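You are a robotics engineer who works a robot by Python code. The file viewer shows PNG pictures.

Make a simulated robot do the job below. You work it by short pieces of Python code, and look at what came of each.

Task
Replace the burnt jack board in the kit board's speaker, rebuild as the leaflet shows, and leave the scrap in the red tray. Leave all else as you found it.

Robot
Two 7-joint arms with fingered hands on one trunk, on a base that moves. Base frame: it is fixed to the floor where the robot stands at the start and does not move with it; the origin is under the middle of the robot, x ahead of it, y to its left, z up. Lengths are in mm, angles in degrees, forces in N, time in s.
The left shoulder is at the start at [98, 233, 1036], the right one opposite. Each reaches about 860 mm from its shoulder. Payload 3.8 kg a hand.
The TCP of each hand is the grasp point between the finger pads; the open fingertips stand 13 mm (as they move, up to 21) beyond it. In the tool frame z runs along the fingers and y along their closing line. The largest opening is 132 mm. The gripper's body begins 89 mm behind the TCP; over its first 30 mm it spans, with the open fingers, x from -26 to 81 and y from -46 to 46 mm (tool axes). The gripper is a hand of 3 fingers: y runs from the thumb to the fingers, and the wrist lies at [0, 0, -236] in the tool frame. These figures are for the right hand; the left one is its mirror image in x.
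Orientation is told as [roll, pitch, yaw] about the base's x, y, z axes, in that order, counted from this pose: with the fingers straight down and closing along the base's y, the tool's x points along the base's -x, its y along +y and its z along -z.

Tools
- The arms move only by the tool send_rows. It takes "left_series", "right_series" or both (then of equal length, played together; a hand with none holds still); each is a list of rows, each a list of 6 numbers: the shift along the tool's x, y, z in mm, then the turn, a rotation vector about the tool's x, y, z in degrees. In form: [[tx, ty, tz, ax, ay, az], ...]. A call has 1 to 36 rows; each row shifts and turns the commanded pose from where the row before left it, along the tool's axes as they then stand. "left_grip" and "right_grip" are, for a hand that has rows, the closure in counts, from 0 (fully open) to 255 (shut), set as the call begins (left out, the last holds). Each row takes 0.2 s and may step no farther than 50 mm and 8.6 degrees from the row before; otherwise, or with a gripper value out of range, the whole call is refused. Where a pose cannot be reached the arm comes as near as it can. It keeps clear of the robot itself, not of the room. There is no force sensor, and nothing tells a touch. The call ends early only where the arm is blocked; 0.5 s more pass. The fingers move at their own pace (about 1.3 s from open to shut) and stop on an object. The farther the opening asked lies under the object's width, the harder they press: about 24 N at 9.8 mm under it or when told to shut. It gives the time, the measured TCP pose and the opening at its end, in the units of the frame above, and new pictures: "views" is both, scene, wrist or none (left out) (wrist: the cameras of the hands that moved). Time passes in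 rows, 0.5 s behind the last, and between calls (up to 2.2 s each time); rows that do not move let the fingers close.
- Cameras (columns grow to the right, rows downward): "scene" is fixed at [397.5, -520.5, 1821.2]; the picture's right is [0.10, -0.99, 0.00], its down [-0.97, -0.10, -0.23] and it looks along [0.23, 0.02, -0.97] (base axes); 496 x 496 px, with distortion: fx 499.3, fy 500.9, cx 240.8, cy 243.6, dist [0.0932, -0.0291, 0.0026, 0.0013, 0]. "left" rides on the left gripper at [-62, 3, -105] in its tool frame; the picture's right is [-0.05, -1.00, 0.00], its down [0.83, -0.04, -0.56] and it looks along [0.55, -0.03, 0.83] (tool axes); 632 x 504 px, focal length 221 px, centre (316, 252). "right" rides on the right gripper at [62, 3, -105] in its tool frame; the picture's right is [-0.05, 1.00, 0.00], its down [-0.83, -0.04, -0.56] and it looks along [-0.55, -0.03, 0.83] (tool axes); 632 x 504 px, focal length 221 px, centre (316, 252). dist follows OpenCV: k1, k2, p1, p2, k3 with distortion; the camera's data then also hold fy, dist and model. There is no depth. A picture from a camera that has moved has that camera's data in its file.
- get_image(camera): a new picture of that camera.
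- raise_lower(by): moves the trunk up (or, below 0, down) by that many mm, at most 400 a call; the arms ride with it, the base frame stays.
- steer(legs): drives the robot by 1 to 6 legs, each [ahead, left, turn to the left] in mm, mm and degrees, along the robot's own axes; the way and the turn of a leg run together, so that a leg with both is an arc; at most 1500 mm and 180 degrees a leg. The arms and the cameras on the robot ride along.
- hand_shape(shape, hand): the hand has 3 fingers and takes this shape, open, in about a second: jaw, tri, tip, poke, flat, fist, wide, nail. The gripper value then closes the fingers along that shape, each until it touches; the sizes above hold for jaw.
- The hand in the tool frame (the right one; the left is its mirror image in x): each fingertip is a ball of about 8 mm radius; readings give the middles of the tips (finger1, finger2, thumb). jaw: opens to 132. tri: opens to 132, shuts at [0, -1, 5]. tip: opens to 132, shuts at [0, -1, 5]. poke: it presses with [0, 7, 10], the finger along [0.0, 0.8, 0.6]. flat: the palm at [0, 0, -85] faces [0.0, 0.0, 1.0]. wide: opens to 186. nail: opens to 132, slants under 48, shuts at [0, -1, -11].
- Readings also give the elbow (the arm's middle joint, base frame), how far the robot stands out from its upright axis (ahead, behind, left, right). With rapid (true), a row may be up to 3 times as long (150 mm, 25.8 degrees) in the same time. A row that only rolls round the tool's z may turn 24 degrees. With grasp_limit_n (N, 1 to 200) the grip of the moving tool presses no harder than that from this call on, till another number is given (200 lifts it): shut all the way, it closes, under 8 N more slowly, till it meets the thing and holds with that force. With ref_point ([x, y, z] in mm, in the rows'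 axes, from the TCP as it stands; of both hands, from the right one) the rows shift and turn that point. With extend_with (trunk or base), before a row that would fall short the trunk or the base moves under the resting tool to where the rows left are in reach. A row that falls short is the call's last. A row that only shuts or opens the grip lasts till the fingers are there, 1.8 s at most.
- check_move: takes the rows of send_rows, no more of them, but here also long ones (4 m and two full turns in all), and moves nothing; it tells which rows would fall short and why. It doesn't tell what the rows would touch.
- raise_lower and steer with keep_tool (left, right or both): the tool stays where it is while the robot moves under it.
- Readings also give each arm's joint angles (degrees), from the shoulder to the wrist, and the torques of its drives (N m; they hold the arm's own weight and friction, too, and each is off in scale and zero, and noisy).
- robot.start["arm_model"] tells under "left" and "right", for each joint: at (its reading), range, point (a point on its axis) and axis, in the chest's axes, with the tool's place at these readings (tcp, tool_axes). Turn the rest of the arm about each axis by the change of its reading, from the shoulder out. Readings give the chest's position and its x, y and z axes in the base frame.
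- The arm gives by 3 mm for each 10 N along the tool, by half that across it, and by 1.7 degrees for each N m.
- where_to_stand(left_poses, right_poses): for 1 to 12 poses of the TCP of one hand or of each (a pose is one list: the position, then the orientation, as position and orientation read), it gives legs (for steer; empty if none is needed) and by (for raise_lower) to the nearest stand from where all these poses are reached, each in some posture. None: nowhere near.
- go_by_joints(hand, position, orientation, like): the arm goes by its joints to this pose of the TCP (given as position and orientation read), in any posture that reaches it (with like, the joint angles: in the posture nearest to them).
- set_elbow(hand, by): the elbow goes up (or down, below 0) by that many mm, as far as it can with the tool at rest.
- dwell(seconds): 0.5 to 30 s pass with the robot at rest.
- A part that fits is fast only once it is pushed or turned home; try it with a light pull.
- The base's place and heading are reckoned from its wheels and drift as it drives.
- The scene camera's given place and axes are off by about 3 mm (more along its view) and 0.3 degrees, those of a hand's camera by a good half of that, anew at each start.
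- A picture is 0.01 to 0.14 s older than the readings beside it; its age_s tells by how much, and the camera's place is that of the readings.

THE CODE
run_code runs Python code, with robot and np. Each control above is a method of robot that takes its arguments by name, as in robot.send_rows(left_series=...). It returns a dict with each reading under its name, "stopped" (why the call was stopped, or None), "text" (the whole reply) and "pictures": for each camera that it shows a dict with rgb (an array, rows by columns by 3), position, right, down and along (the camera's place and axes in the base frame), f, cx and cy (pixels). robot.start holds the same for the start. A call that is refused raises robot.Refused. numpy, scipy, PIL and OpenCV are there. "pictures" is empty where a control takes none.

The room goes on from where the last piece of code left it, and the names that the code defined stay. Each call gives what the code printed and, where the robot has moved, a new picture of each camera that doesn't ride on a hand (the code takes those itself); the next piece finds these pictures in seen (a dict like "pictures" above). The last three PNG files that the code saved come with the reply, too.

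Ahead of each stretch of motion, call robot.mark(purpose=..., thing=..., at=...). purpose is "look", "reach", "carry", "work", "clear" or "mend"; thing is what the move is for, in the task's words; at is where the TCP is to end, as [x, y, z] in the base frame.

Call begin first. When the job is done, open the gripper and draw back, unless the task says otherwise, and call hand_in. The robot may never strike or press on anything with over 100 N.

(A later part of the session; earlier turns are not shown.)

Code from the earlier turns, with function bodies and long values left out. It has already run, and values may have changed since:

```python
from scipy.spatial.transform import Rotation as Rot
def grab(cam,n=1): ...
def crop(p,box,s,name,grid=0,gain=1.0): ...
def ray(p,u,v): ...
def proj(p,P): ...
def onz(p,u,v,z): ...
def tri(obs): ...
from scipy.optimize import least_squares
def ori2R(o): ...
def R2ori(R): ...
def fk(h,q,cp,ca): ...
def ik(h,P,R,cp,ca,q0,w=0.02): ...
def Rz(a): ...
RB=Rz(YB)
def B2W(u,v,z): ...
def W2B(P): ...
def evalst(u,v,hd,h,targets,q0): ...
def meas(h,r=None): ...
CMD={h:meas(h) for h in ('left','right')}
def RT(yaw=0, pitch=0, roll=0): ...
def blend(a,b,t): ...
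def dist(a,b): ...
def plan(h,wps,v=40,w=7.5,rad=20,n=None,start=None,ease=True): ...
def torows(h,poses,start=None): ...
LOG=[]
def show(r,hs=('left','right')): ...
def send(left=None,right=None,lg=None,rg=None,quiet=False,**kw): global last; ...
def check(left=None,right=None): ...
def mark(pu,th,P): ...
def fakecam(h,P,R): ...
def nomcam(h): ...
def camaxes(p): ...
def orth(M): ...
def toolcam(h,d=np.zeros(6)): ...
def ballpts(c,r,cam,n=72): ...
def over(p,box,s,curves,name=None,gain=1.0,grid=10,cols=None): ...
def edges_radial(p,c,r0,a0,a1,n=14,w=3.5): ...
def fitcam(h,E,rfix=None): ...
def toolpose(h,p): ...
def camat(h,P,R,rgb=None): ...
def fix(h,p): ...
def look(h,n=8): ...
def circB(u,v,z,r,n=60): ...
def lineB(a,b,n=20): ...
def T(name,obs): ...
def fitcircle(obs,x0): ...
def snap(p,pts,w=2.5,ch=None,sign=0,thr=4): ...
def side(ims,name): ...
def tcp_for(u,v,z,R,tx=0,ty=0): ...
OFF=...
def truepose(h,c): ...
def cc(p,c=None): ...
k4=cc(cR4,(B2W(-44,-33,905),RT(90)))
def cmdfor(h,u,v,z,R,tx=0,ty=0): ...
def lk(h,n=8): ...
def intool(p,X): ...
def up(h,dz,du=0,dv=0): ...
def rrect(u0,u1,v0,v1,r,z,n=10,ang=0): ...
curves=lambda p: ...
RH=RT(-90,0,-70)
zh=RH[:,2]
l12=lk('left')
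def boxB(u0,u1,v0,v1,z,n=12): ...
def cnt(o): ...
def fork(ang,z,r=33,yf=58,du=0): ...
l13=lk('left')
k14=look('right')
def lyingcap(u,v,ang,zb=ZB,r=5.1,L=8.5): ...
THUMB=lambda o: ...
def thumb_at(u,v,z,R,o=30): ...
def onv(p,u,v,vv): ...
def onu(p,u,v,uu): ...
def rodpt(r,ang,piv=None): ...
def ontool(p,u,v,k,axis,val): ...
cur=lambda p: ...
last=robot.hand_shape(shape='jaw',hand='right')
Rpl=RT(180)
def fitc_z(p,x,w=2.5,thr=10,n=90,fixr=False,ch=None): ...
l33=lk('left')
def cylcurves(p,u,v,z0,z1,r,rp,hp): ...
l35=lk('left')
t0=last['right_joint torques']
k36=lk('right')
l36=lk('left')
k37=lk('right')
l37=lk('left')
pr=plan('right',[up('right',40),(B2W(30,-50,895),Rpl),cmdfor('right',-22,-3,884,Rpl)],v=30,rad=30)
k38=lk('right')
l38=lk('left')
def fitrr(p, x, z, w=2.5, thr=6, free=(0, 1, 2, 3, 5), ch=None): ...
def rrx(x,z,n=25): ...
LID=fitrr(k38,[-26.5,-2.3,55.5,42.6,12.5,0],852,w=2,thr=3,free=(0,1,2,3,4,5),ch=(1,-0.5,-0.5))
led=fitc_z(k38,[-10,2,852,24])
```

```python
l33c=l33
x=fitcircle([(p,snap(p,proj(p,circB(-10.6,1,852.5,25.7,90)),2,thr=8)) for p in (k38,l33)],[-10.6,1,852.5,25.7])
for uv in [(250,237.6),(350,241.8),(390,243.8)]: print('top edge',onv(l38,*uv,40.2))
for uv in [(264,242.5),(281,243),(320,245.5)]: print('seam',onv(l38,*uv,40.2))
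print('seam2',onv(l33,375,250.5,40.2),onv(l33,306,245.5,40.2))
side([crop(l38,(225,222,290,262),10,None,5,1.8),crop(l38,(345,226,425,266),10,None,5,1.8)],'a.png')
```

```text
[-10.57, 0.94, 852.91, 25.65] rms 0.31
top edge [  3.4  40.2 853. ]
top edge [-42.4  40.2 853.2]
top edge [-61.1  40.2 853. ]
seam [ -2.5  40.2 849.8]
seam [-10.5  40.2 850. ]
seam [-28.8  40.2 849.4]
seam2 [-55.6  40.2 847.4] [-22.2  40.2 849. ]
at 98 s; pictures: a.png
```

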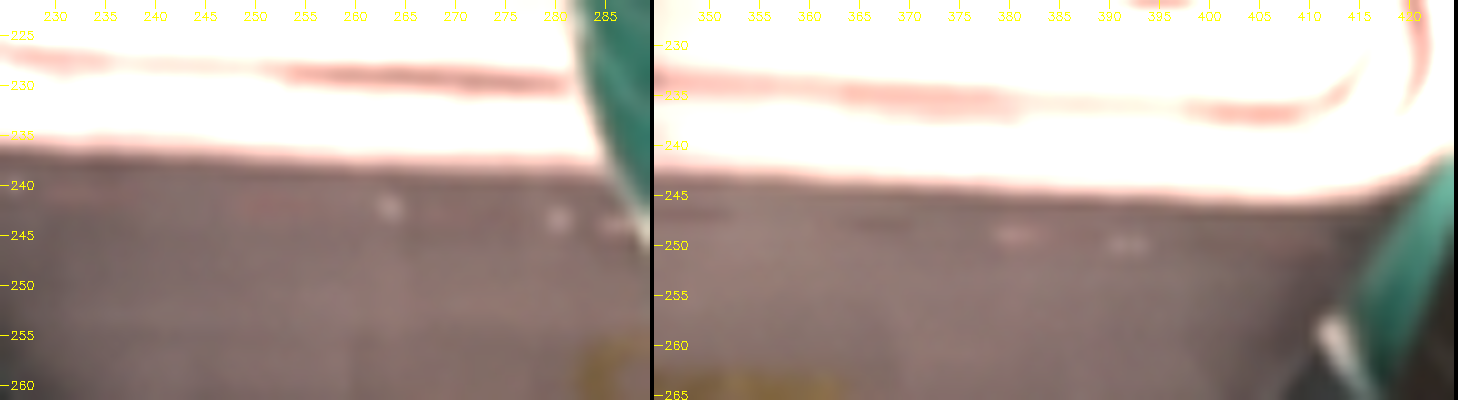

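```python
Rl=RT(179.3)
A_lid=cmdfor('right',-21.5,-3.0,857.3,Rl,0,-0.3)
mark('reach','lid',A_lid[0])
send(right=plan('right',[A_lid],v=7),quiet=True)
send(right=[A_lid],rg=255,grasp_limit_n=18); print(last['right_fingertips'])
k39=lk('right'); l39=lk('left')
mark('work','lid',up('right',6)[0])
send(right=plan('right',[up('right',6)],v=0.8,ease=False)); print(last['right_fingertips'])
k40=lk('right'); l40=lk('left')
side([crop(k39,(225,135,415,335),3,None,20),crop(k40,(225,135,415,335),3,None,20)],'a.png')
crop(l40,(190,110,445,300),4.5,'b.png',10,1.2)
```

```text
right B [-23.3  -3.1 857.3] err [-1.5  0.4  0.2] [ 0.1 -0.2  0.1] open 78.6 q [110.5, 64.3, -60.8, 127.6, -81.0, 96.5, 0.7] elbow [ -51.2 -294.9 1052.2]
[[12.1, 48.5, 4.8], [-12.3, 48.1, 5.5], [-0.3, -49.2, 4.4]]
right settled B [-22.7  -3.3 858. ] minus cmd [-0.9  0.2  0.9] [0.06, -0.23, 0.08]
left settled B [-25.3  29.8 835. ] minus cmd [-0.   1.   0.3] [-0.02, -0.11, 0.02]
right B [-22.   -4.4 862.5] err [-0.2 -0.9 -0.6] [ 0.4 -0.2 -0. ] open 68.7 q [110.7, 64.8, -60.1, 127.6, -80.2, 96.8, 0.4] elbow [ -53.5 -301.7 1054.1]
[[11.8, 43.7, 5.0], [-12.0, 44.3, 4.8], [-0.6, -42.5, 4.2]]
right settled B [-22.3  -4.7 863.6] minus cmd [-0.5 -1.2  0.5] [0.3, -0.22, -0.06]
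left settled B [-25.4  30.1 835.7] minus cmd [-0.1  1.3  1. ] [-0.3, 0.02, 0.17]
at 103 s; pictures: scene, a.png, b.png
```

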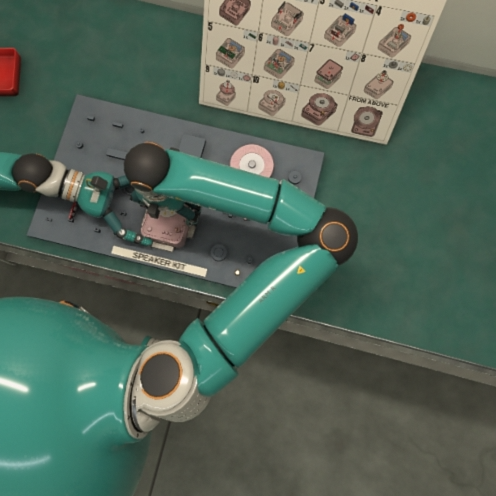

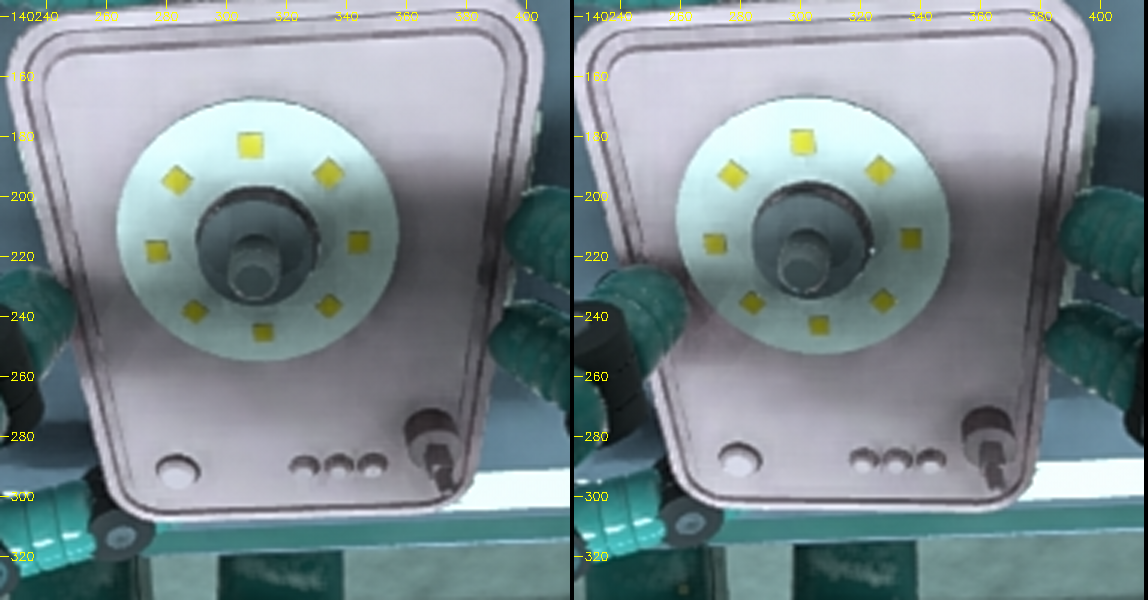

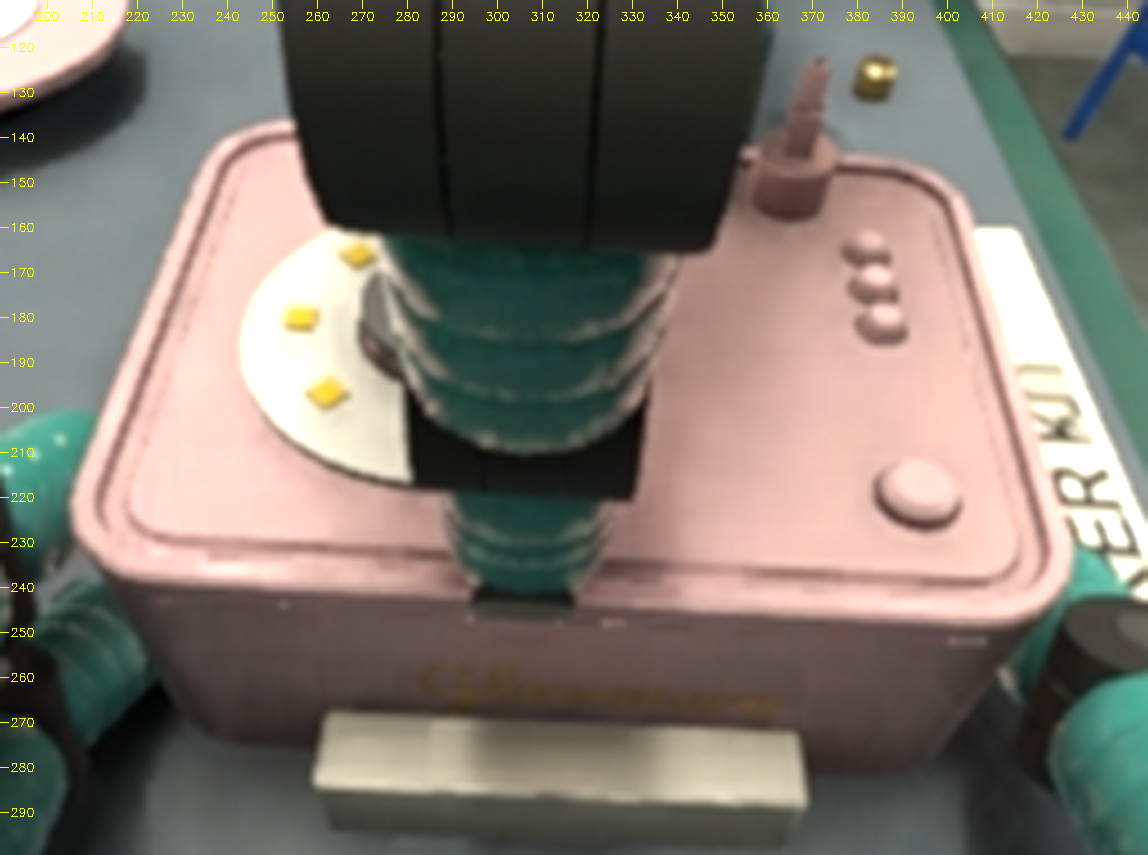

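```python
def jac(h,r):
    q=np.array(r[h+'_joint angles']); cp=np.array(r['chest position']); ca=r['chest axes']
    P,R,_=fk(h,q,cp,ca); J=np.zeros((6,7))
    for i in range(7):
        d=np.zeros(7); d[i]=0.01; p,rr,_=fk(h,q+d,cp,ca)
        J[:3,i]=RB.T@(p-P)/1000/np.radians(0.01); J[3:,i]=RB.T@Rot.from_matrix(rr@R.T).as_rotvec()/np.radians(0.01)
    return J
def wrench(h,r,r0):
    # force (board axes) and moment that the hand exerts, relative to the reading r0
    J=jac(h,r); dt=np.array(r[h+'_joint torques'])-np.array(r0[h+'_joint torques'])
    W=np.array([1,1,1,1,2,2,2.]); A=np.vstack([J.T*W[:,None],np.diag([0,0,0,.5,.5,.5])])
    w=np.linalg.lstsq(A,np.r_[dt*W,np.zeros(6)],rcond=None)[0]; return np.r_[w[:3].round(1),w[3:]*1000].round(1)
for i in range(len(LOG)-16,len(LOG)):
    r,r0=LOG[i][0],LOG[i-1][0]
    print(i,W2B(r['right_position']),r['right_opening'],'R',wrench('right',r,r0),'L',wrench('left',r,r0))
```

```text
29 [  11.9 -130.   821.1] 0.0 R [ -0.1  -0.6  -4.  213.9  22.6  49.2] L [ -0.4  -0.8  -0.3 -35.7 -41.  117.8]
30 [  10.7 -130.6  819.6] 13.8 R [   1.3    2.1    4.1 -571.7  323.7   -5.8] L [   0.6    1.3    0.7  116.5   34.4 -133.5]
31 [   5.1 -105.4  883.7] 13.8 R [   3.4    2.2    2.3 -539.1  864.3  -35.2] L [  -0.6    1.2   -0.  -171.4  -29.2   38.3]
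32 [-11.4  -0.8 887.6] 100.0 R [   -0.9     5.4     1.5 -1122.8  -340.5    20.2] L [  0.2  -0.4  -0.4 -30.9  16.1  74.2]
33 [-10.6   1.9 862.2] 100.0 R [  -1.2   -0.9    0.8  141.2 -264.2   30.5] L [   0.1    0.4    0.6   72.3   20.2 -112.2]
34 [-10.5   2.6 863.4] 82.4 R [   0.6    3.1   -0.3 -383.6  161.3    1.6] L [  0.1  -1.5  -0.5   5.9 -58.6 114.4]
35 [-10.2   2.6 869.7] 81.2 R [  0.2  -3.6   5.7 366.1  70.5 -23.6] L [  -0.8    2.1   -0.5 -152.   -13.7   76.1]
36 [ -9.4   3.4 926.5] 80.5 R [   3.2    4.1   -3.5 -845.   712.7   48.4] L [   1.4   -2.6    0.4  179.5   90.4 -198.4]
37 [  52.8 -129.8  861.3] 80.5 R [   -7.8    -7.3    -2.5  1702.1 -1889.1   -41.3] L [ -0.7   0.3   0.1  61.2 -57.8 148.4]
38 [ 124.3 -138.   833.6] 80.5 R [  -0.3    1.7    2.6 -462.5 -135.4   32.6] L [ -0.1   0.4  -0.1 -81.1  -2.5 -18.6]
39 [ 123.9 -137.8  832. ] 80.5 R [ -0.4  -0.3   0.   50.8 -19.5 -10.5] L [  0.2  -0.8  -0.1  59.2  11.8 -33.8]
40 [ 123.9 -137.7  831.8] 101.2 R [ -0.2  -0.4   0.4 107.3  22.6   6. ] L [ -0.1   0.9   0.6  50.6 -25.5   0.9]
41 [-23.2  -3.8 883. ] 98.9 R [    4.4     7.1    -1.6 -1552.4  1114.6    52.7] L [ -0.    0.1   0.6 205.3   5.2  82. ]
42 [-23.2  -2.9 856.8] 98.9 R [  -2.2   -0.4   -2.2  214.3 -646.2  -10.8] L [   0.    -0.5   -0.8 -238.    28.2  -78.2]
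43 [-23.3  -3.1 857.3] 78.6 R [ -0.1  -1.8  -0.1 560.2  64.3  15. ] L [  -0.8    1.     0.1 -171.9  -68.2  151.7]
44 [-22.   -4.4 862.5] 68.7 R [   -0.5     6.3     0.3 -1073.     25.3   -67.5] L [  0.8  -4.   -2.4  42.7  24.  -95.7]
at 103 s; pictures: none, as the robot has not moved
```

```python
mark('mend','lid',A_lid[0])
send(right=plan('right',[up('right',-2)],v=1,ease=False),rg=cnt(96),quiet=True)
A_lid=cmdfor('right',-21.0,-3.0,854.9,RT(179.3,0,-0.4),0,-0.3)
LH0=CMD['left']; LPRE=(LH0[0]+zh*3.5+[0,0,-1.3],RH)
r0=last
send(right=plan('right',[A_lid],v=2.5,n=4),left=plan('left',[LPRE],n=4))
print('L',wrench('left',last,r0)); rL=r0; r1=last
send(right=[A_lid],rg=255,grasp_limit_n=200); print(last['right_fingertips'])
print('R',wrench('right',last,r1),'L',wrench('left',last,rL))
k41=lk('right'); l41=lk('left'); r1=last
side([crop(k41,(225,135,415,335),3,None,20),crop(l41,(190,110,445,310),3,None,20,1.2)],'a.png')
```

```text
left B [-26.3  27.8 835.9] err [-1.   2.2  3.6] [-0.2 -0.   0. ] open 105.0 q [78.3, 56.1, -57.7, 125.1, -93.7, 26.3, -109.7] elbow [-96.6 536.5 899.5]
right B [-20.9  -2.6 853.2] err [ 0.4  0.9 -1.5] [-0.1  0.1  0.1] open 97.9 q [110.1, 63.8, -61.2, 127.3, -81.5, 96.9, 0.6] elbow [ -48.6 -296.8 1050.5]
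L [  -0.9   -4.8   -5.4 -257.5 -139.2  295. ]
right B [-21.1  -2.5 853.5] err [ 0.2  1.  -1.2] [-0.1  0.1  0.1] open 78.1 q [110.1, 63.7, -61.2, 127.3, -81.5, 96.9, 0.6] elbow [ -48.6 -296.8 1050.5]
[[11.3, 48.1, 5.1], [-11.6, 48.3, 4.7], [0.3, -48.1, 3.8]]
R [  0.2   0.3  -0.4 179.8  87.5 -49.7] L [  0.4  -7.   -5.1  38.8 -58.1  25.4]
right settled B [-21.6  -2.8 853.5] minus cmd [-0.3  0.7 -1.2] [-0.06, -0.01, 0.17]
left settled B [-25.5  28.8 835. ] minus cmd [-0.2  3.2  2.7] [-0.13, 0.05, 0.16]
at 108 s; pictures: scene, a.png
```

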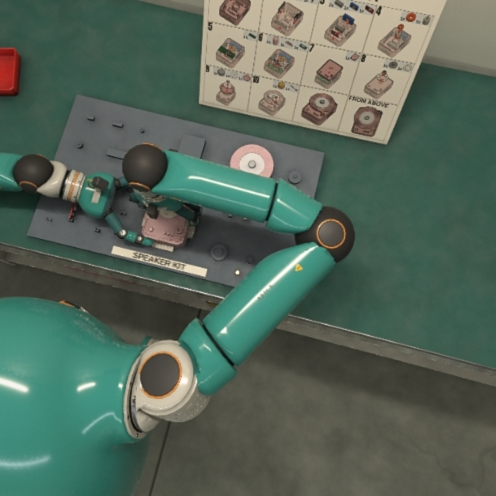

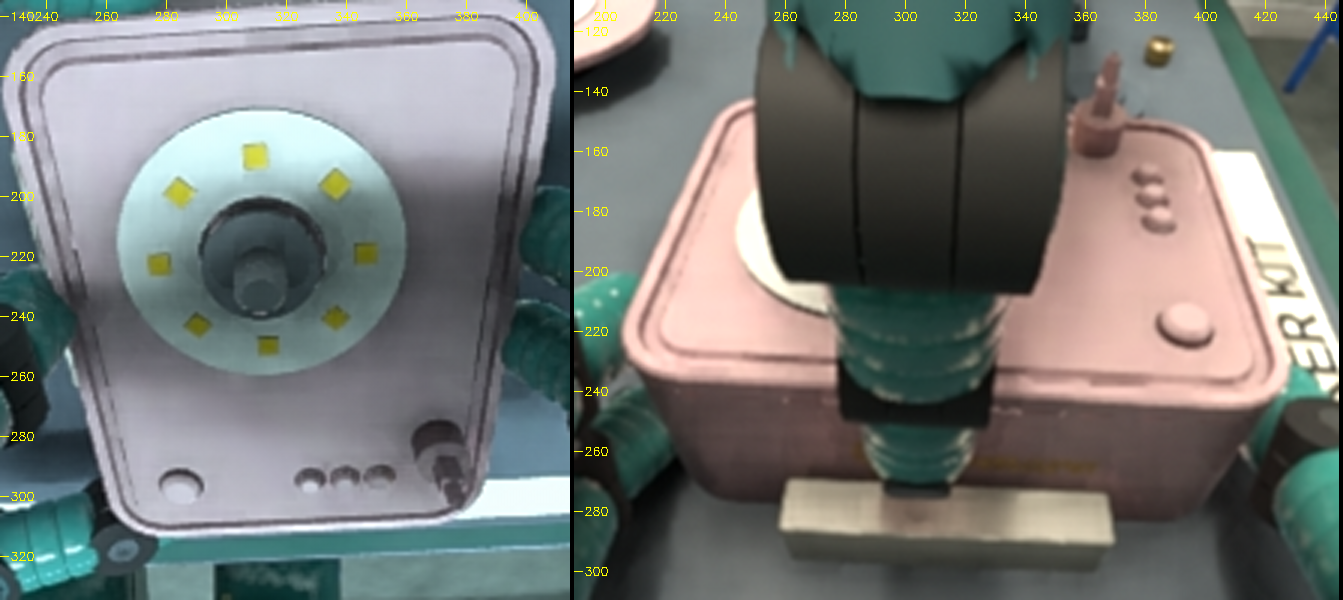

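```python
mark('work','lid',up('right',5.5)[0])
send(right=plan('right',[up('right',5.5)],n=5,ease=False),left=plan('left',[(LH0[0]+zh*5.5+[0,0,-2.8],RH)],n=3,ease=False)); print(last['right_fingertips'],last['left_fingertips'])
print('R',wrench('right',last,r1),'L',wrench('left',last,rL))
k42=lk('right'); l42=lk('left')
side([crop(k42,(225,135,415,335),3,None,20),crop(l42,(190,110,445,310),3.5,None,20,1.2)],'a.png')
```

```text
left B [-26.1  27.3 835.6] err [-0.8  3.6  5.5] [-0.3 -0.   0.2] open 104.8 q [78.2, 55.9, -57.7, 125.0, -94.0, 26.1, -109.6] elbow [-98.  540.6 899.7]
right B [-21.8  -3.  859.6] err [-0.5  0.5 -0.6] [-0.1  0.1 -0. ] open 78.1 q [110.7, 64.0, -60.7, 127.1, -80.6, 97.3, 0.5] elbow [ -49.6 -297.  1054.3]
[[11.3, 48.1, 5.1], [-11.6, 48.3, 4.7], [0.3, -48.1, 3.8]] [[-12.0, 60.0, 6.2], [12.1, 60.2, 5.9], [0.1, -61.4, 4.6]]
R [ -0.1  -1.1   0.2 -33.5 -14.7  30.8] L [   1.4   -9.4   -9.6  -61.   -12.2 -111.2]
right settled B [-23.2  -2.6 859.7] minus cmd [-1.9  0.9 -0.5] [-0.05, 0.05, 0.11]
left settled B [-26.2  26.9 834.1] minus cmd [-0.9  3.3  4. ] [-0.26, -0.04, 0.2]
at 110 s; pictures: scene, a.png
```

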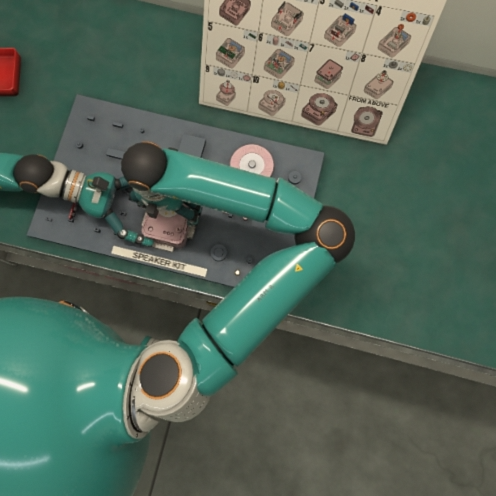

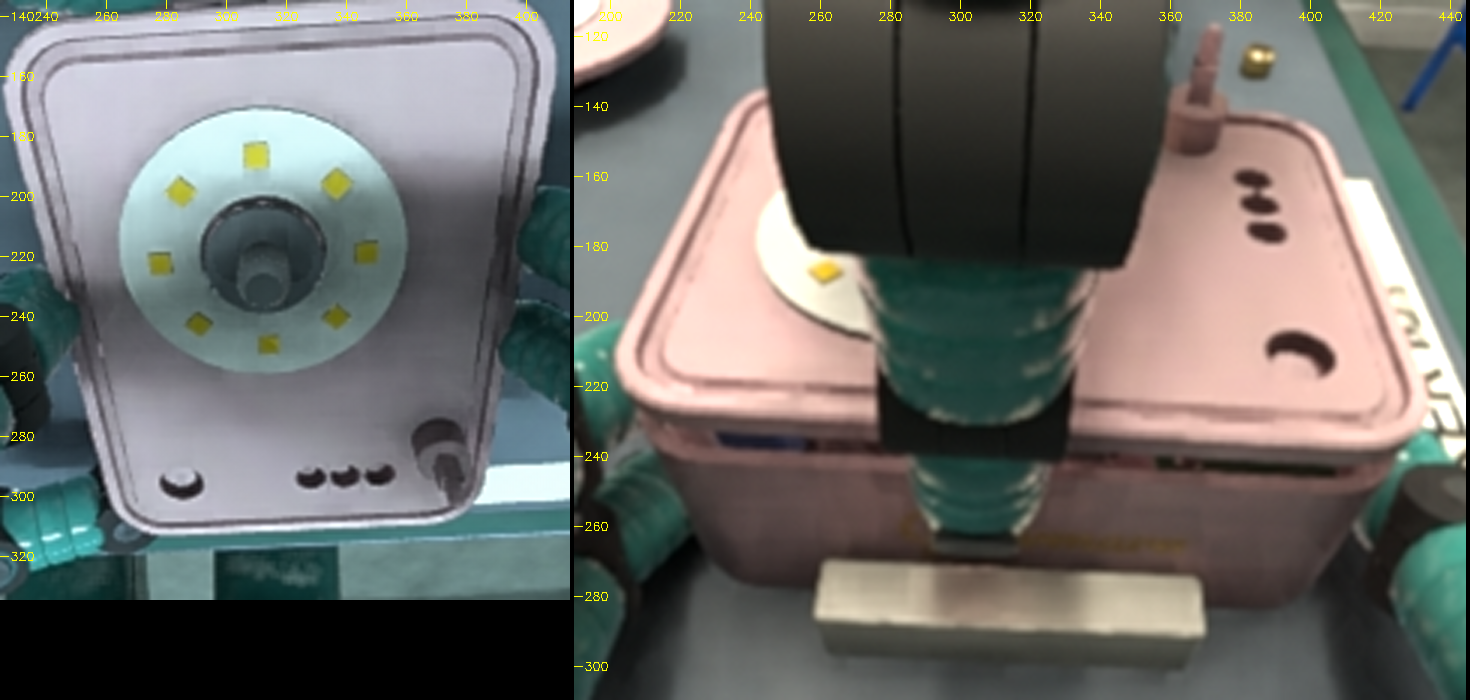

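```python
pr=plan('right',[up('right',10)],v=2,ease=False); pr+=plan('right',[up('right',35)],v=8,start=pr[-1])
mark('work','lid',pr[-1][0])
send(right=pr,left=plan('left',[(LH0[0]+zh*1.5+[0,0,-0.7],RH)],n=4))
k43=lk('right'); l43=lk('left')
T('block front-right top',[(k14,286.7,291.7),(l13,157,185.5),(l12,193.7,166)])
T('block front-right bottom',[(k14,287.3,284.2),(l13,165.5,198),(l12,198,176.5)])
print(W2B(onz(k14,331,296.5,824)),W2B(onz(k14,286.7,291.7,824)),W2B(onz(k4,93,207,824)),W2B(onz(k4,116,253,824)))
side([crop(k43,(225,135,415,335),3,None,20),crop(l43,(190,60,445,290),3.5,None,20,1.2)],'a.png')
```

```text
left B [-26.2  28.1 836. ] err [-0.9  0.6  2.5] [-0.1 -0.   0. ] open 104.9 q [78.2, 56.2, -57.5, 125.2, -93.6, 26.4, -109.8] elbow [-99.6 540.4 902.1]
right B [-21.2  -3.5 893.8] err [ 0.1 -0.  -1.4] [0.1 0.  0. ] open 78.1 q [114.3, 64.2, -58.0, 125.3, -75.7, 100.4, 0.4] elbow [ -50.4 -294.8 1075.1]
right settled B [-22.2  -4.3 893.9] minus cmd [-0.9 -0.8 -1.3] [-0.02, -0.03, 0.13]
left settled B [-25.6  28.3 834. ] minus cmd [-0.3  0.9  0.5] [-0.05, -0.01, 0.12]
block front-right top [ 89.5 -26.5 825.7] [1.6, 1.1, 1.1]
block front-right bottom [ 89.8 -27.  813.7] [1.5, 1.3, 0.9]
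[ 93.3  23.  824. ] [ 93.4 -26.4 824. ] [161.6 -27.8 824. ] [168.7  22.5 824. ]
at 113 s; pictures: scene, a.png
```

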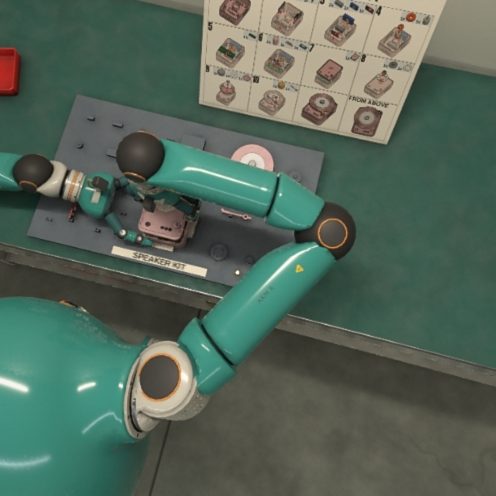

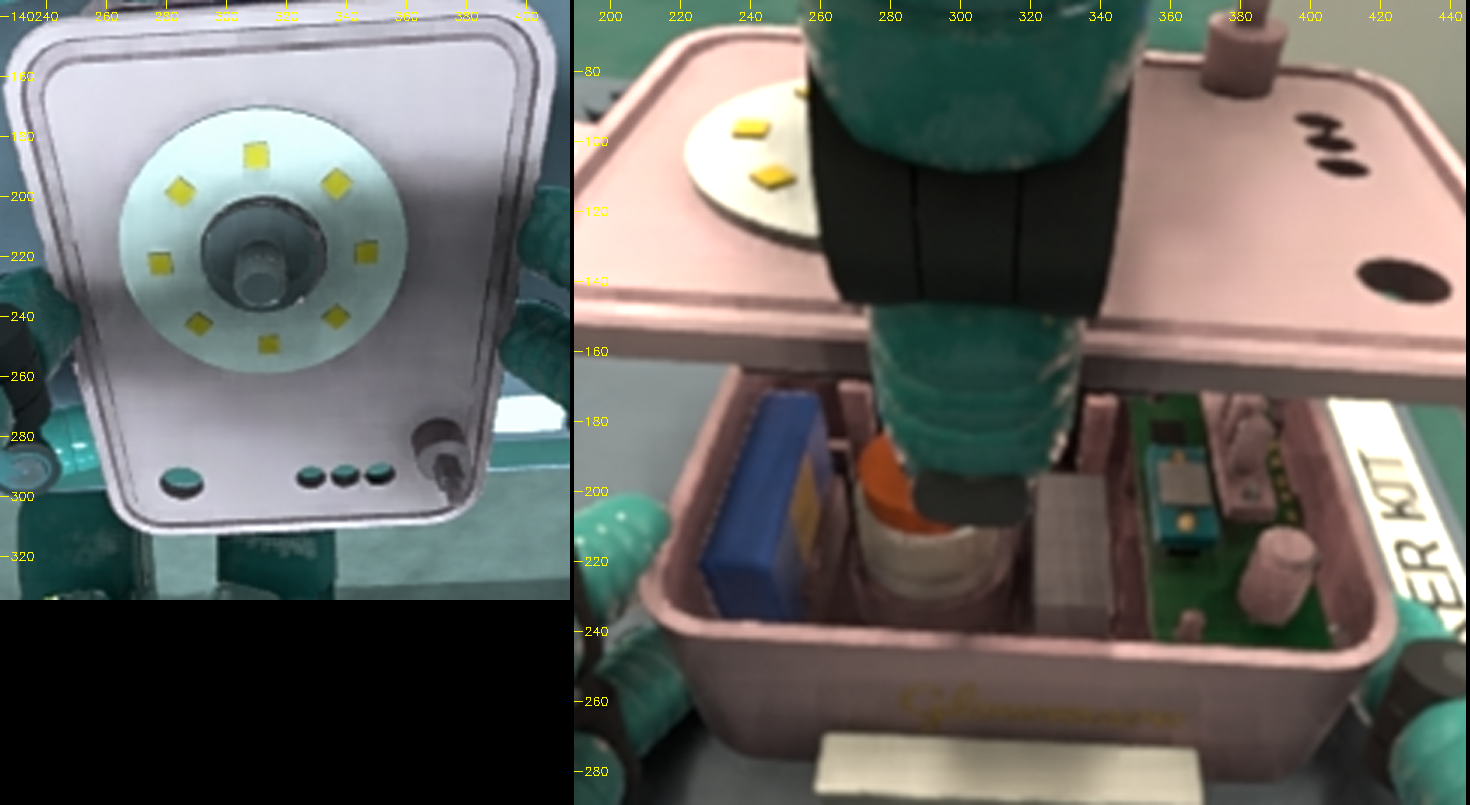

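```python
Rlid=CMD['right'][1]
B_lid=cmdfor('right',132,-2.5,829.6,Rlid)
mark('carry','lid with LED ring and hub',B_lid[0])
pr=plan('right',[(B_lid[0]+[0,0,55],Rlid),(B_lid[0]+[0,0,4],Rlid)],v=14,rad=30)
send(right=pr); r1=last
send(right=plan('right',[B_lid],v=1.4,ease=False)); print('R',wrench('right',last,r1))
k44=lk('right'); l44=lk('left')
side([crop(k44,(225,135,415,335),2.5,None,20),crop(l44,(0,90,230,260),3,None,20,1.2)],'a.png')
crop(l44,(200,130,440,270),6,'b.png',10,1.3)
```

```text
right B [132.7  -3.  833.6] err [ 1.  -0.3  0.2] [0.1 0.  0. ] open 78.1 q [110.7, 54.6, -65.0, 92.8, -89.6, 96.9, -25.7] elbow [ -24.6 -252.1 1033.2]
right B [131.4  -1.9 830.9] err [-0.3  0.8  1.5] [ 0.1 -0.1  0.1] open 78.1 q [110.5, 54.5, -65.0, 92.8, -89.8, 96.7, -25.7] elbow [ -28.2 -254.2 1034.9]
R [   1.9    1.1   -4.  -100.5  361.8   23.6]
right settled B [130.7  -2.6 831.7] minus cmd [-1.   0.1  2.3] [0.08, 0.02, 0.14]
left settled B [-25.6  28.3 834. ] minus cmd [-0.3  0.9  0.4] [-0.05, -0.01, 0.15]
at 117 s; pictures: scene, a.png, b.png
```

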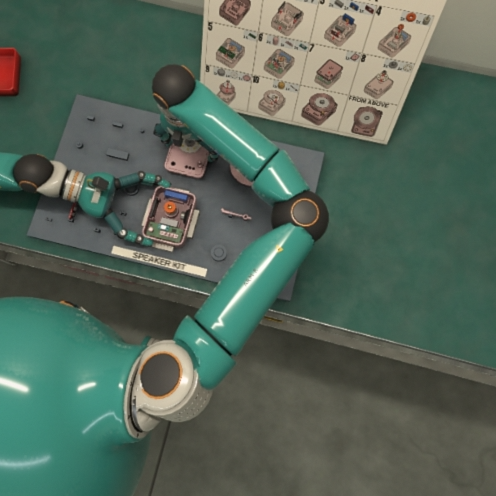

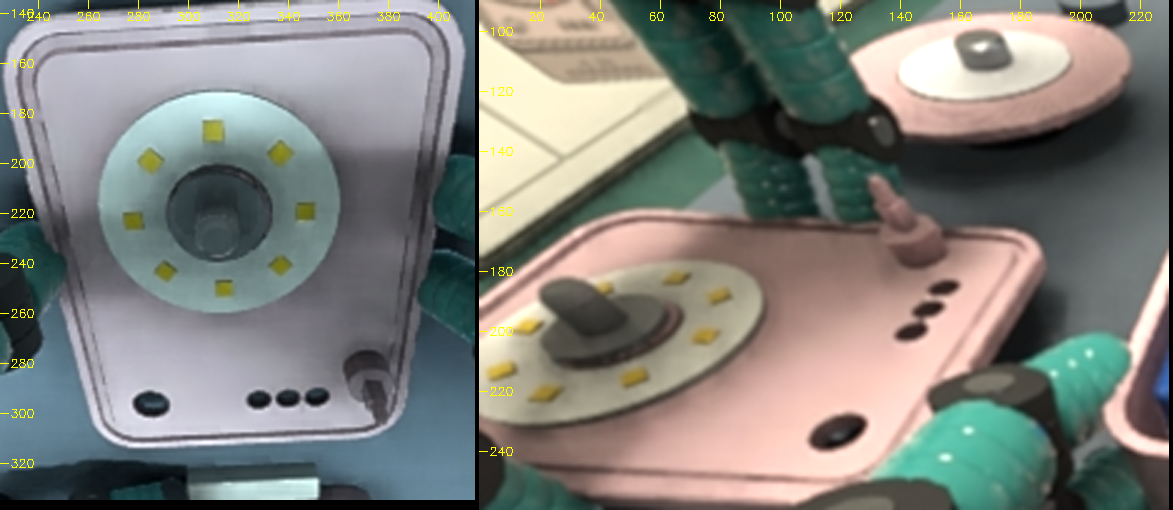

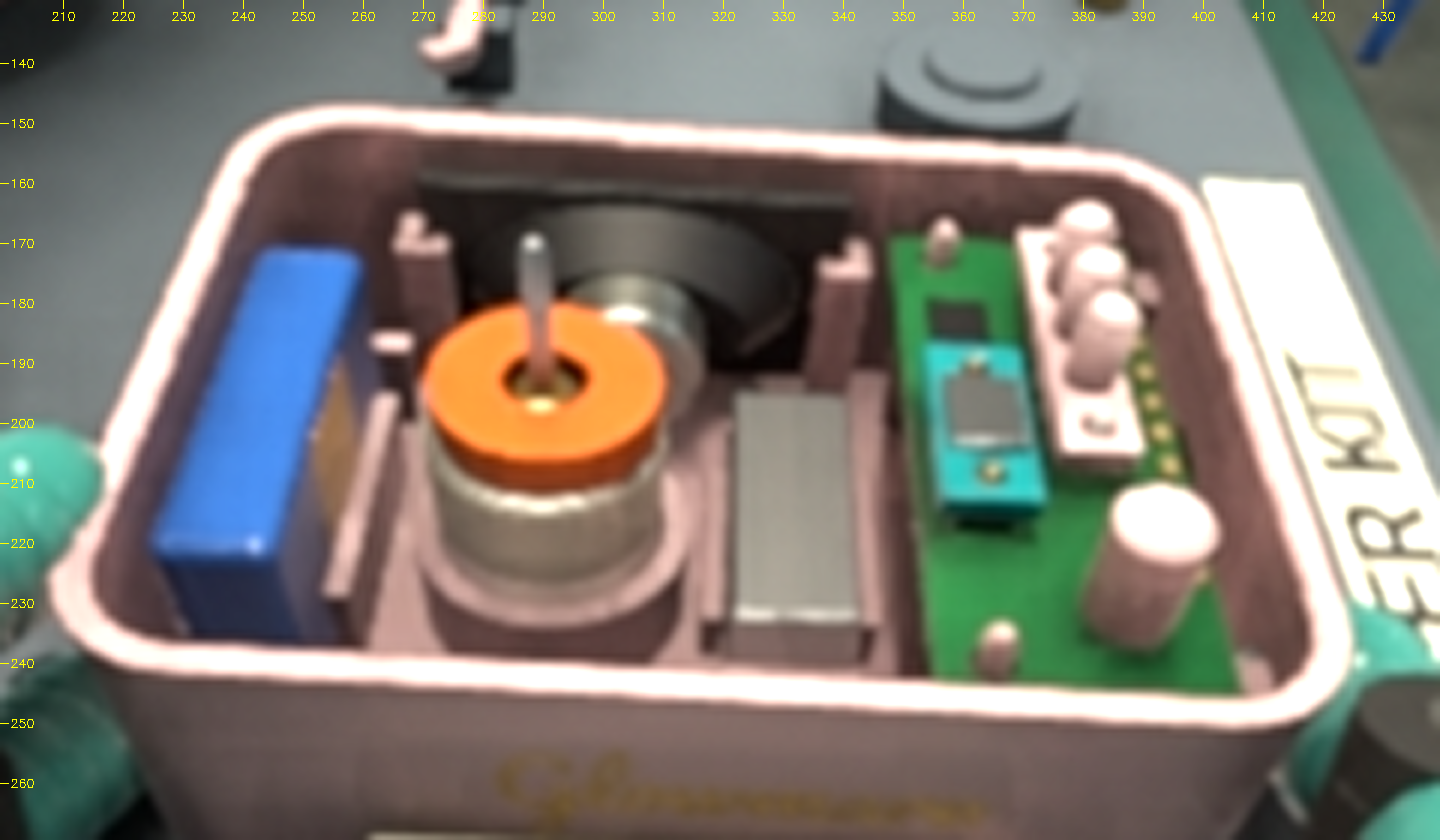

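```python
mark('clear','lid',up('right',45)[0])
send(right=[up('right',0.8)],quiet=True); B_lid=CMD['right']
send(right=[CMD['right']],rg=cnt(98),quiet=True)
k45=lk('right')
mark('reach','green main board',B2W(-58,-3,885))
pr=plan('right',[up('right',45),(B2W(40,-10,900),RT(150)),cmdfor('right',-58,-3,885,RT(90))],v=25,rad=30,w=8.3)
send(right=pr[:4],quiet=True); send(right=pr[4:],rg=cnt(70))
k46=lk('right',12); l46=lk('left')
crop(k46,(195,140,385,300),7.5,'a.png',10,1.25)
```

```text
right settled B [130.4  -3.1 830.3] minus cmd [-1.3 -0.4  0.1] [-0.06, 0.06, 0.12]
right B [-58.   -2.3 883.9] err [ 0.3  0.9 -0.9] [ 0.1 -0.1  0. ] open 69.1 q [121.6, 67.7, -64.8, 133.1, -71.9, 93.5, 95.1] elbow [ -60.  -299.3 1095.2]
right settled B [-59.5  -2.6 884.6] minus cmd [-1.2  0.6 -0.2] [-0.01, -0.14, 0.14]
left settled B [-25.4  28.1 833.8] minus cmd [-0.1  0.6  0.3] [-0.07, -0.03, 0.1]
at 123 s; pictures: scene, a.png
```

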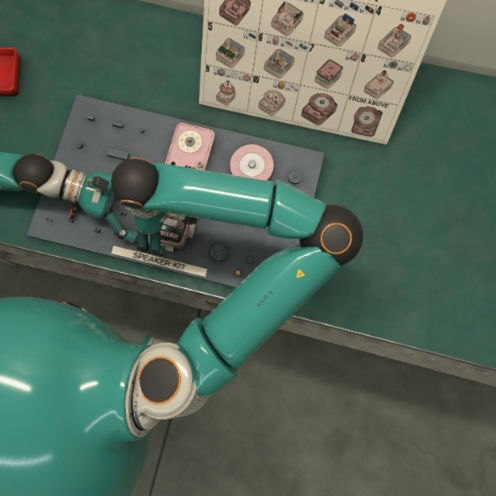

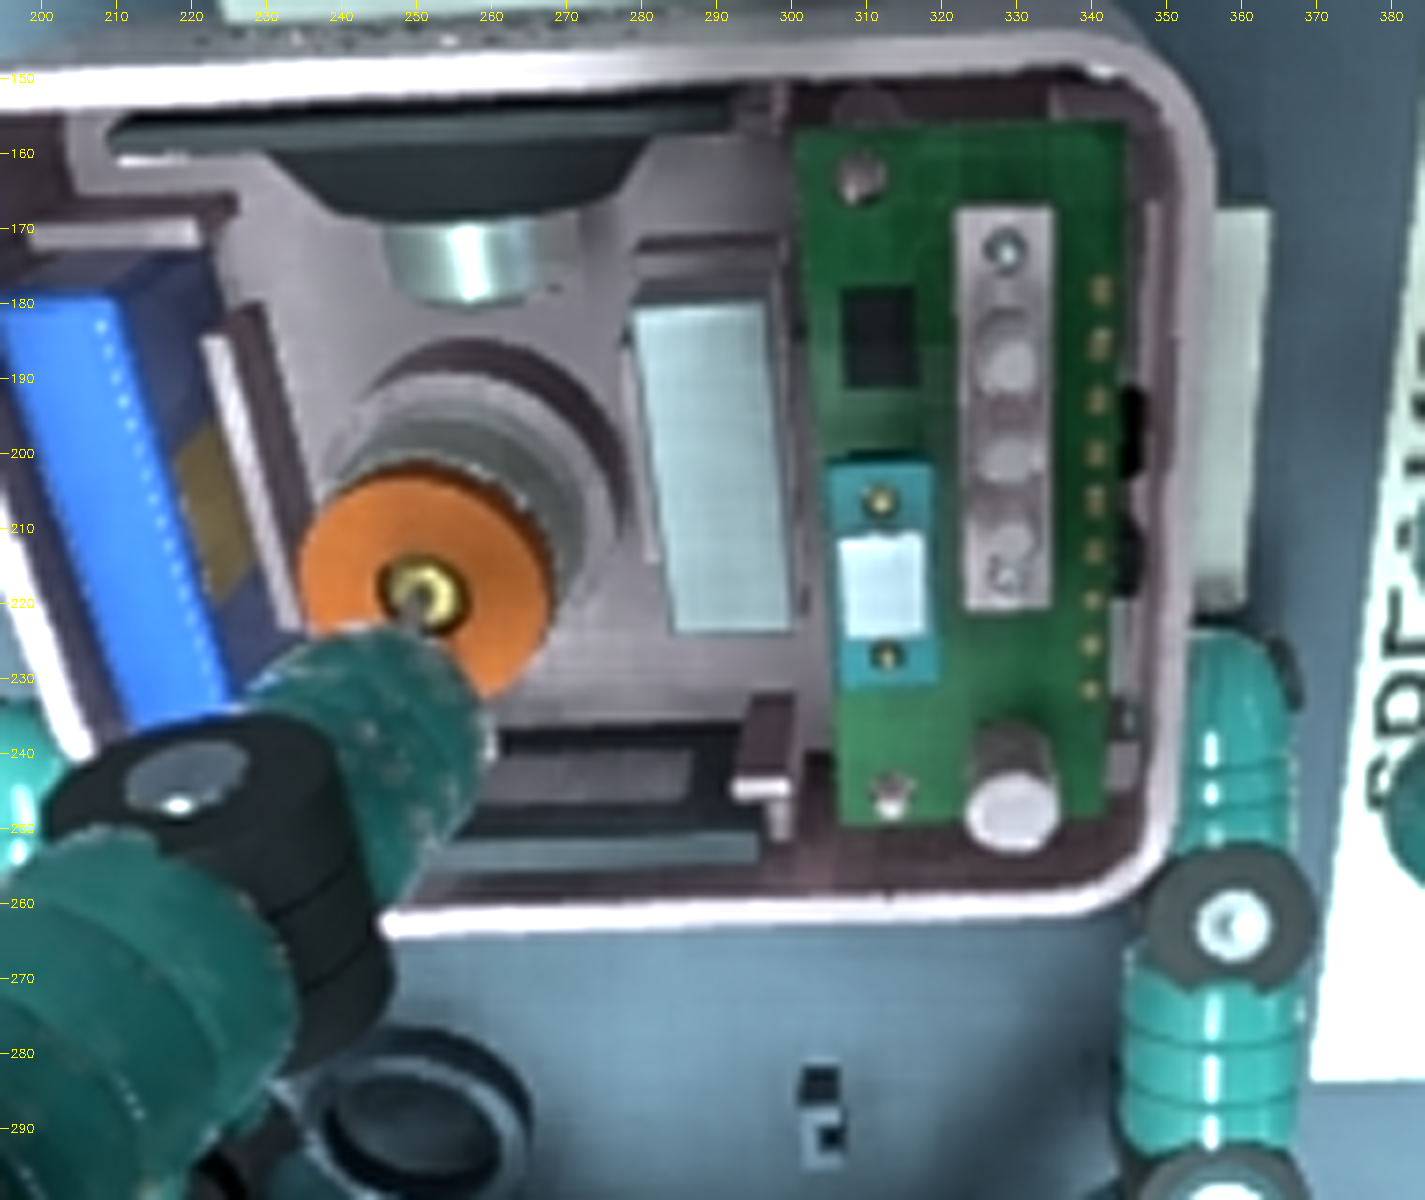

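```python
for n,a,b in [('dowelR',(309.3,164),(357,168)),('dowelL',(313,247),(366.3,236)),('board BR',(300.3,157),(347.7,169.3)),
 ('teal RB',(304.7,201.3),(353.3,186.5)),('teal LF',(319.3,230.5),(373.7,213)),('teal LB',(306.3,230.8),(356,212.5)),('shield LB',(307.3,224.8),(358,203)),
 ('strip RB',(321.8,167.3),(368.7,167.3)),('strip LB',(323.3,220.7),(375.5,204.7)),('strip LF',(334.5,220.5),(389.5,205.5)),('btn1',(328.7,188.7),(380.5,166)),('btn3',(329,211.3),(384.7,181.5)),
 ('knob',(329.5,248),(393.7,216.5)),('weight RB',(278.8,180.5),(322,195.3)),('weight LF',(299.7,223.7),(342.5,232)),('ring',(251.5,218.5),(290.3,193)),('chip RB',(306.7,178),(354,179.5))]:
    T(n,[(k46,*a),(l44,*b)])
zb=840
for uv in [(300.3,157),(344.3,156),(306.3,249.5),(342,248.5)]: print('board',W2B(onz(k46,*uv,zb)))
for uv in [(352.3,190),(356,190),(300,151.7),(300,146.7),(300,258.5),(300,262)]: print('rim',W2B(onz(k46,*uv,849.3)))
crop(k46,(325,145,365,260),10,'a.png',5,2.0)
```

```text
dowelR [-53.7 -34.  843.5] [0.4, 0.4]
dowelL [-52.5  28.3 844.5] [0.4, 0.4]
board BR [-48.1 -37.8 839.7] [0.4, 0.4]
teal RB [-48.8 -10.3 845.9] [0.3, 0.3]
teal LF [-58.1  12.8 846.3] [0.4, 0.4]
teal LB [-48.3  12.7 846. ] [0.4, 0.4]
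shield LB [-49.6   6.9 847.8] [0.4, 0.4]
strip RB [-61.3 -32.1 845.6] [0.1, 0.1]
strip LB [-60.9   5.1 845.6] [0.1, 0.1]
strip LF [-69.    5.3 845.7] [0.1, 0.1]
btn1 [-65.1 -20.8 854. ] [0.2, 0.2]
btn3 [-65.1  -5.5 853.9] [0.2, 0.2]
knob [-64.8  23.4 854.5] [0.1, 0.1]
weight RB [-30.4 -20.8 829.4] [0.6, 0.6]
weight LF [-42.7  14.  830.9] [0.7, 0.7]
ring [-10.5   0.1 847.1] [0.9, 0.9]
chip RB [-51.3 -24.6 840.8] [0.4, 0.4]
board [-47.7 -38.  840. ]
board [-76.  -37.1 840. ]
board [-46.3  33.2 840. ]
board [-75.6  33.7 840. ]
rim [-80.6 -17.7 849.3]
rim [-83.1 -17.6 849.3]
rim [-48.4 -42.6 849.3]
rim [-48.7 -45.3 849.3]
rim [-41.4  35.4 849.3]
rim [-41.1  38.8 849.3]
at 123 s; pictures: a.png
```

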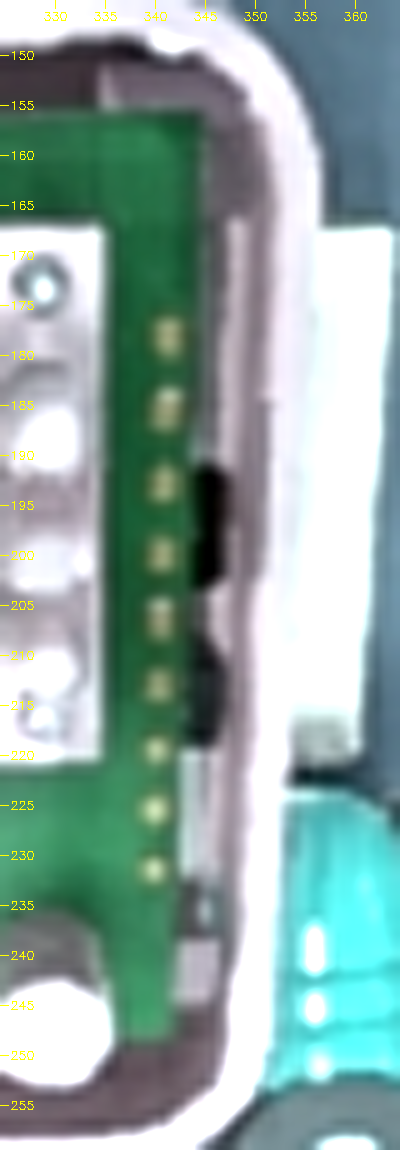

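```python
for n,a,b in [('postR top',(296.5,150),(340,173)),('driver top',(292,155),(341,163)),('weight bottom RF',(297,176),(339,196))]: pass
for z in (845,842): print('postL top',z,[W2B(onz(k46,*uv,z)) for uv in [(292.3,243),(299.7,243),(299.7,246),(299.7,251)]])
print('postL base',[W2B(onz(k46,*uv,815.5)) for uv in [(294.7,232),(300.5,232)]])
print('radiator base',[W2B(onz(k46,*uv,815.5)) for uv in [(265,236.3),(290,235.7)]],'top',[W2B(onz(k46,*uv,845)) for uv in [(265,251.3),(295,250.3),(295,254.5)]])
print('postR top',[W2B(onz(l44,*uv,z)) for z in (845,842) for uv in [(335.5,175.5),(344.5,175.5)]])
print('shaft top',onv(l44,288.3,169,0.3))
print('strip underside',onv(l44,382,209,5.3),'teal underside',onv(l44,364,215,12.7),'header',onv(l44,358,219,11),onv(l44,372,219,11))
crop(k46,(255,205,325,265),14,'a.png',5,1.7)
```

```text
postL top 845 [array([-36.2,  23.3, 845. ]), array([-42. ,  23.6, 845. ]), array([-41.7,  26.4, 845. ]), array([-41.3,  31.1, 845. ])]
postL top 842 [array([-35.7,  25.1, 842. ]), array([-41.6,  25.4, 842. ]), array([-41.4,  28.3, 842. ]), array([-40.9,  33.1, 842. ])]
postL base [array([-35.1,  29.5, 815.5]), array([-40.4,  29.8, 815.5])]
radiator base [array([ -7.4,  32.6, 815.5]), array([-30.4,  33.1, 815.5])] top [array([-13.5,  30. , 845. ]), array([-37.6,  30.2, 845. ]), array([-37.2,  34.3, 845. ])]
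postR top [array([-38.6, -21.8, 845. ]), array([-44.5, -22.3, 845. ]), array([-39.1, -26.2, 842. ]), array([-45.2, -26.7, 842. ])]
shaft top [-11.1   0.3 862.5]
strip underside [-65.4   5.3 842.7] teal underside [-53.5  12.7 844.3] header [-51.3  11.  839.3] [-59.4  11.  839.8]
at 123 s; pictures: a.png
```

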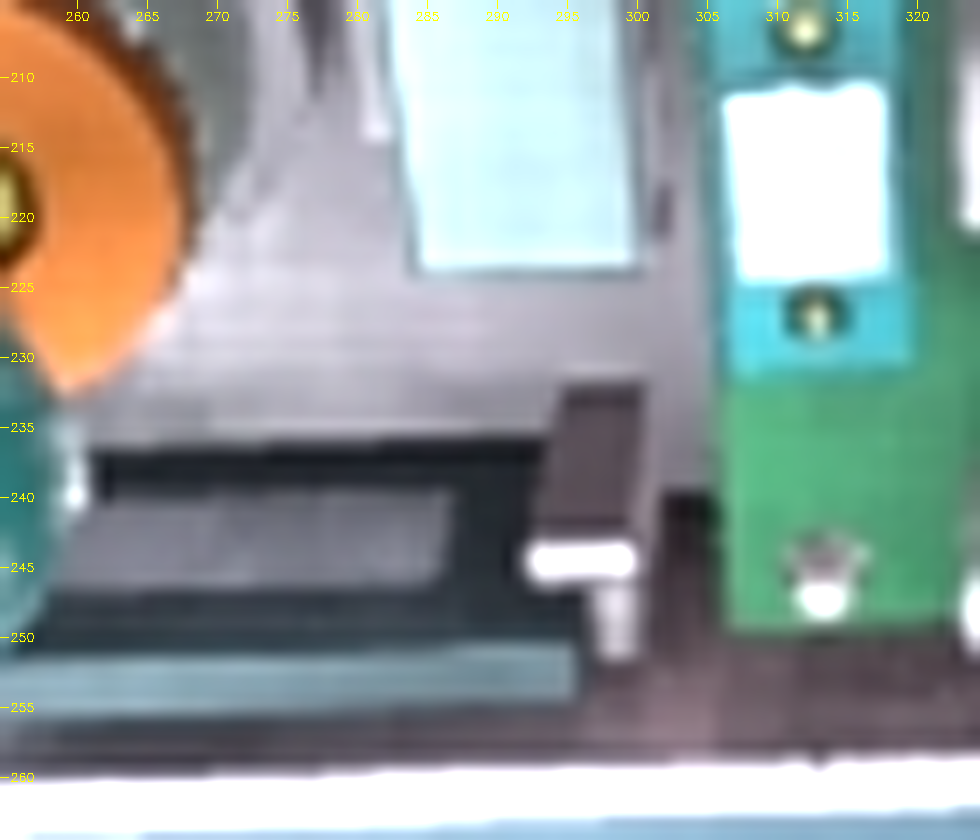

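```python
TH=np.array([0.1,-51.0,4.3]); R90=RT(89.3)
def tip_at(u,v,z,R,t): return (B2W(u,v,z)-R@np.array(t)-RB@OFF['right'][0],R)
OFF['right']=(np.array([-0.2,0.2,-0.4]),np.array([0.0,-0.1,0.05]))
Pq=tip_at(-37.0,20.8,836.2,R90,TH)
mark('reach','green main board, back edge',Pq[0])
pr=plan('right',[(Pq[0]+[0,0,38],R90),(Pq[0]+[0,0,6],R90)],v=12,rad=12)
send(right=pr,rg=cnt(84)); r1=last; print(last['right_fingertips'])
send(right=plan('right',[Pq],v=2,ease=False)); print(wrench('right',last,r1))
k47=lk('right',12); l47=lk('left')
side([crop(k47,(175,150,325,290),5,None,10,1.4),crop(l47,(280,130,430,270),5,None,10,1.4)],'a.png')
```

```text
right B [-87.4  21.8 846.1] err [ 0.4  0.5 -0.8] [-0.1  0.   0.1] open 81.0 q [119.5, 61.2, -68.0, 137.9, -77.7, 90.3, 105.3] elbow [ -42.7 -273.  1073.2]
[[12.0, 48.7, 5.0], [-11.7, 49.4, 5.7], [0.5, -51.3, 3.8]]
right B [-87.5  21.6 842.2] err [0.2 0.3 1.3] [-0.1  0.   0.1] open 81.0 q [118.8, 61.1, -68.5, 138.2, -78.8, 90.0, 105.5] elbow [ -37.7 -274.  1072.9]
[  0.1  -0.5  -1.2 266.5  29.6   8.9]
right settled B [-88.8  21.4 842.7] minus cmd [-1.1  0.1  1.8] [0.0, -0.01, 0.23]
left settled B [-25.4  28.1 833.8] minus cmd [-0.1  0.7  0.3] [-0.06, -0.03, 0.09]
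at 126 s; pictures: scene, a.png
```

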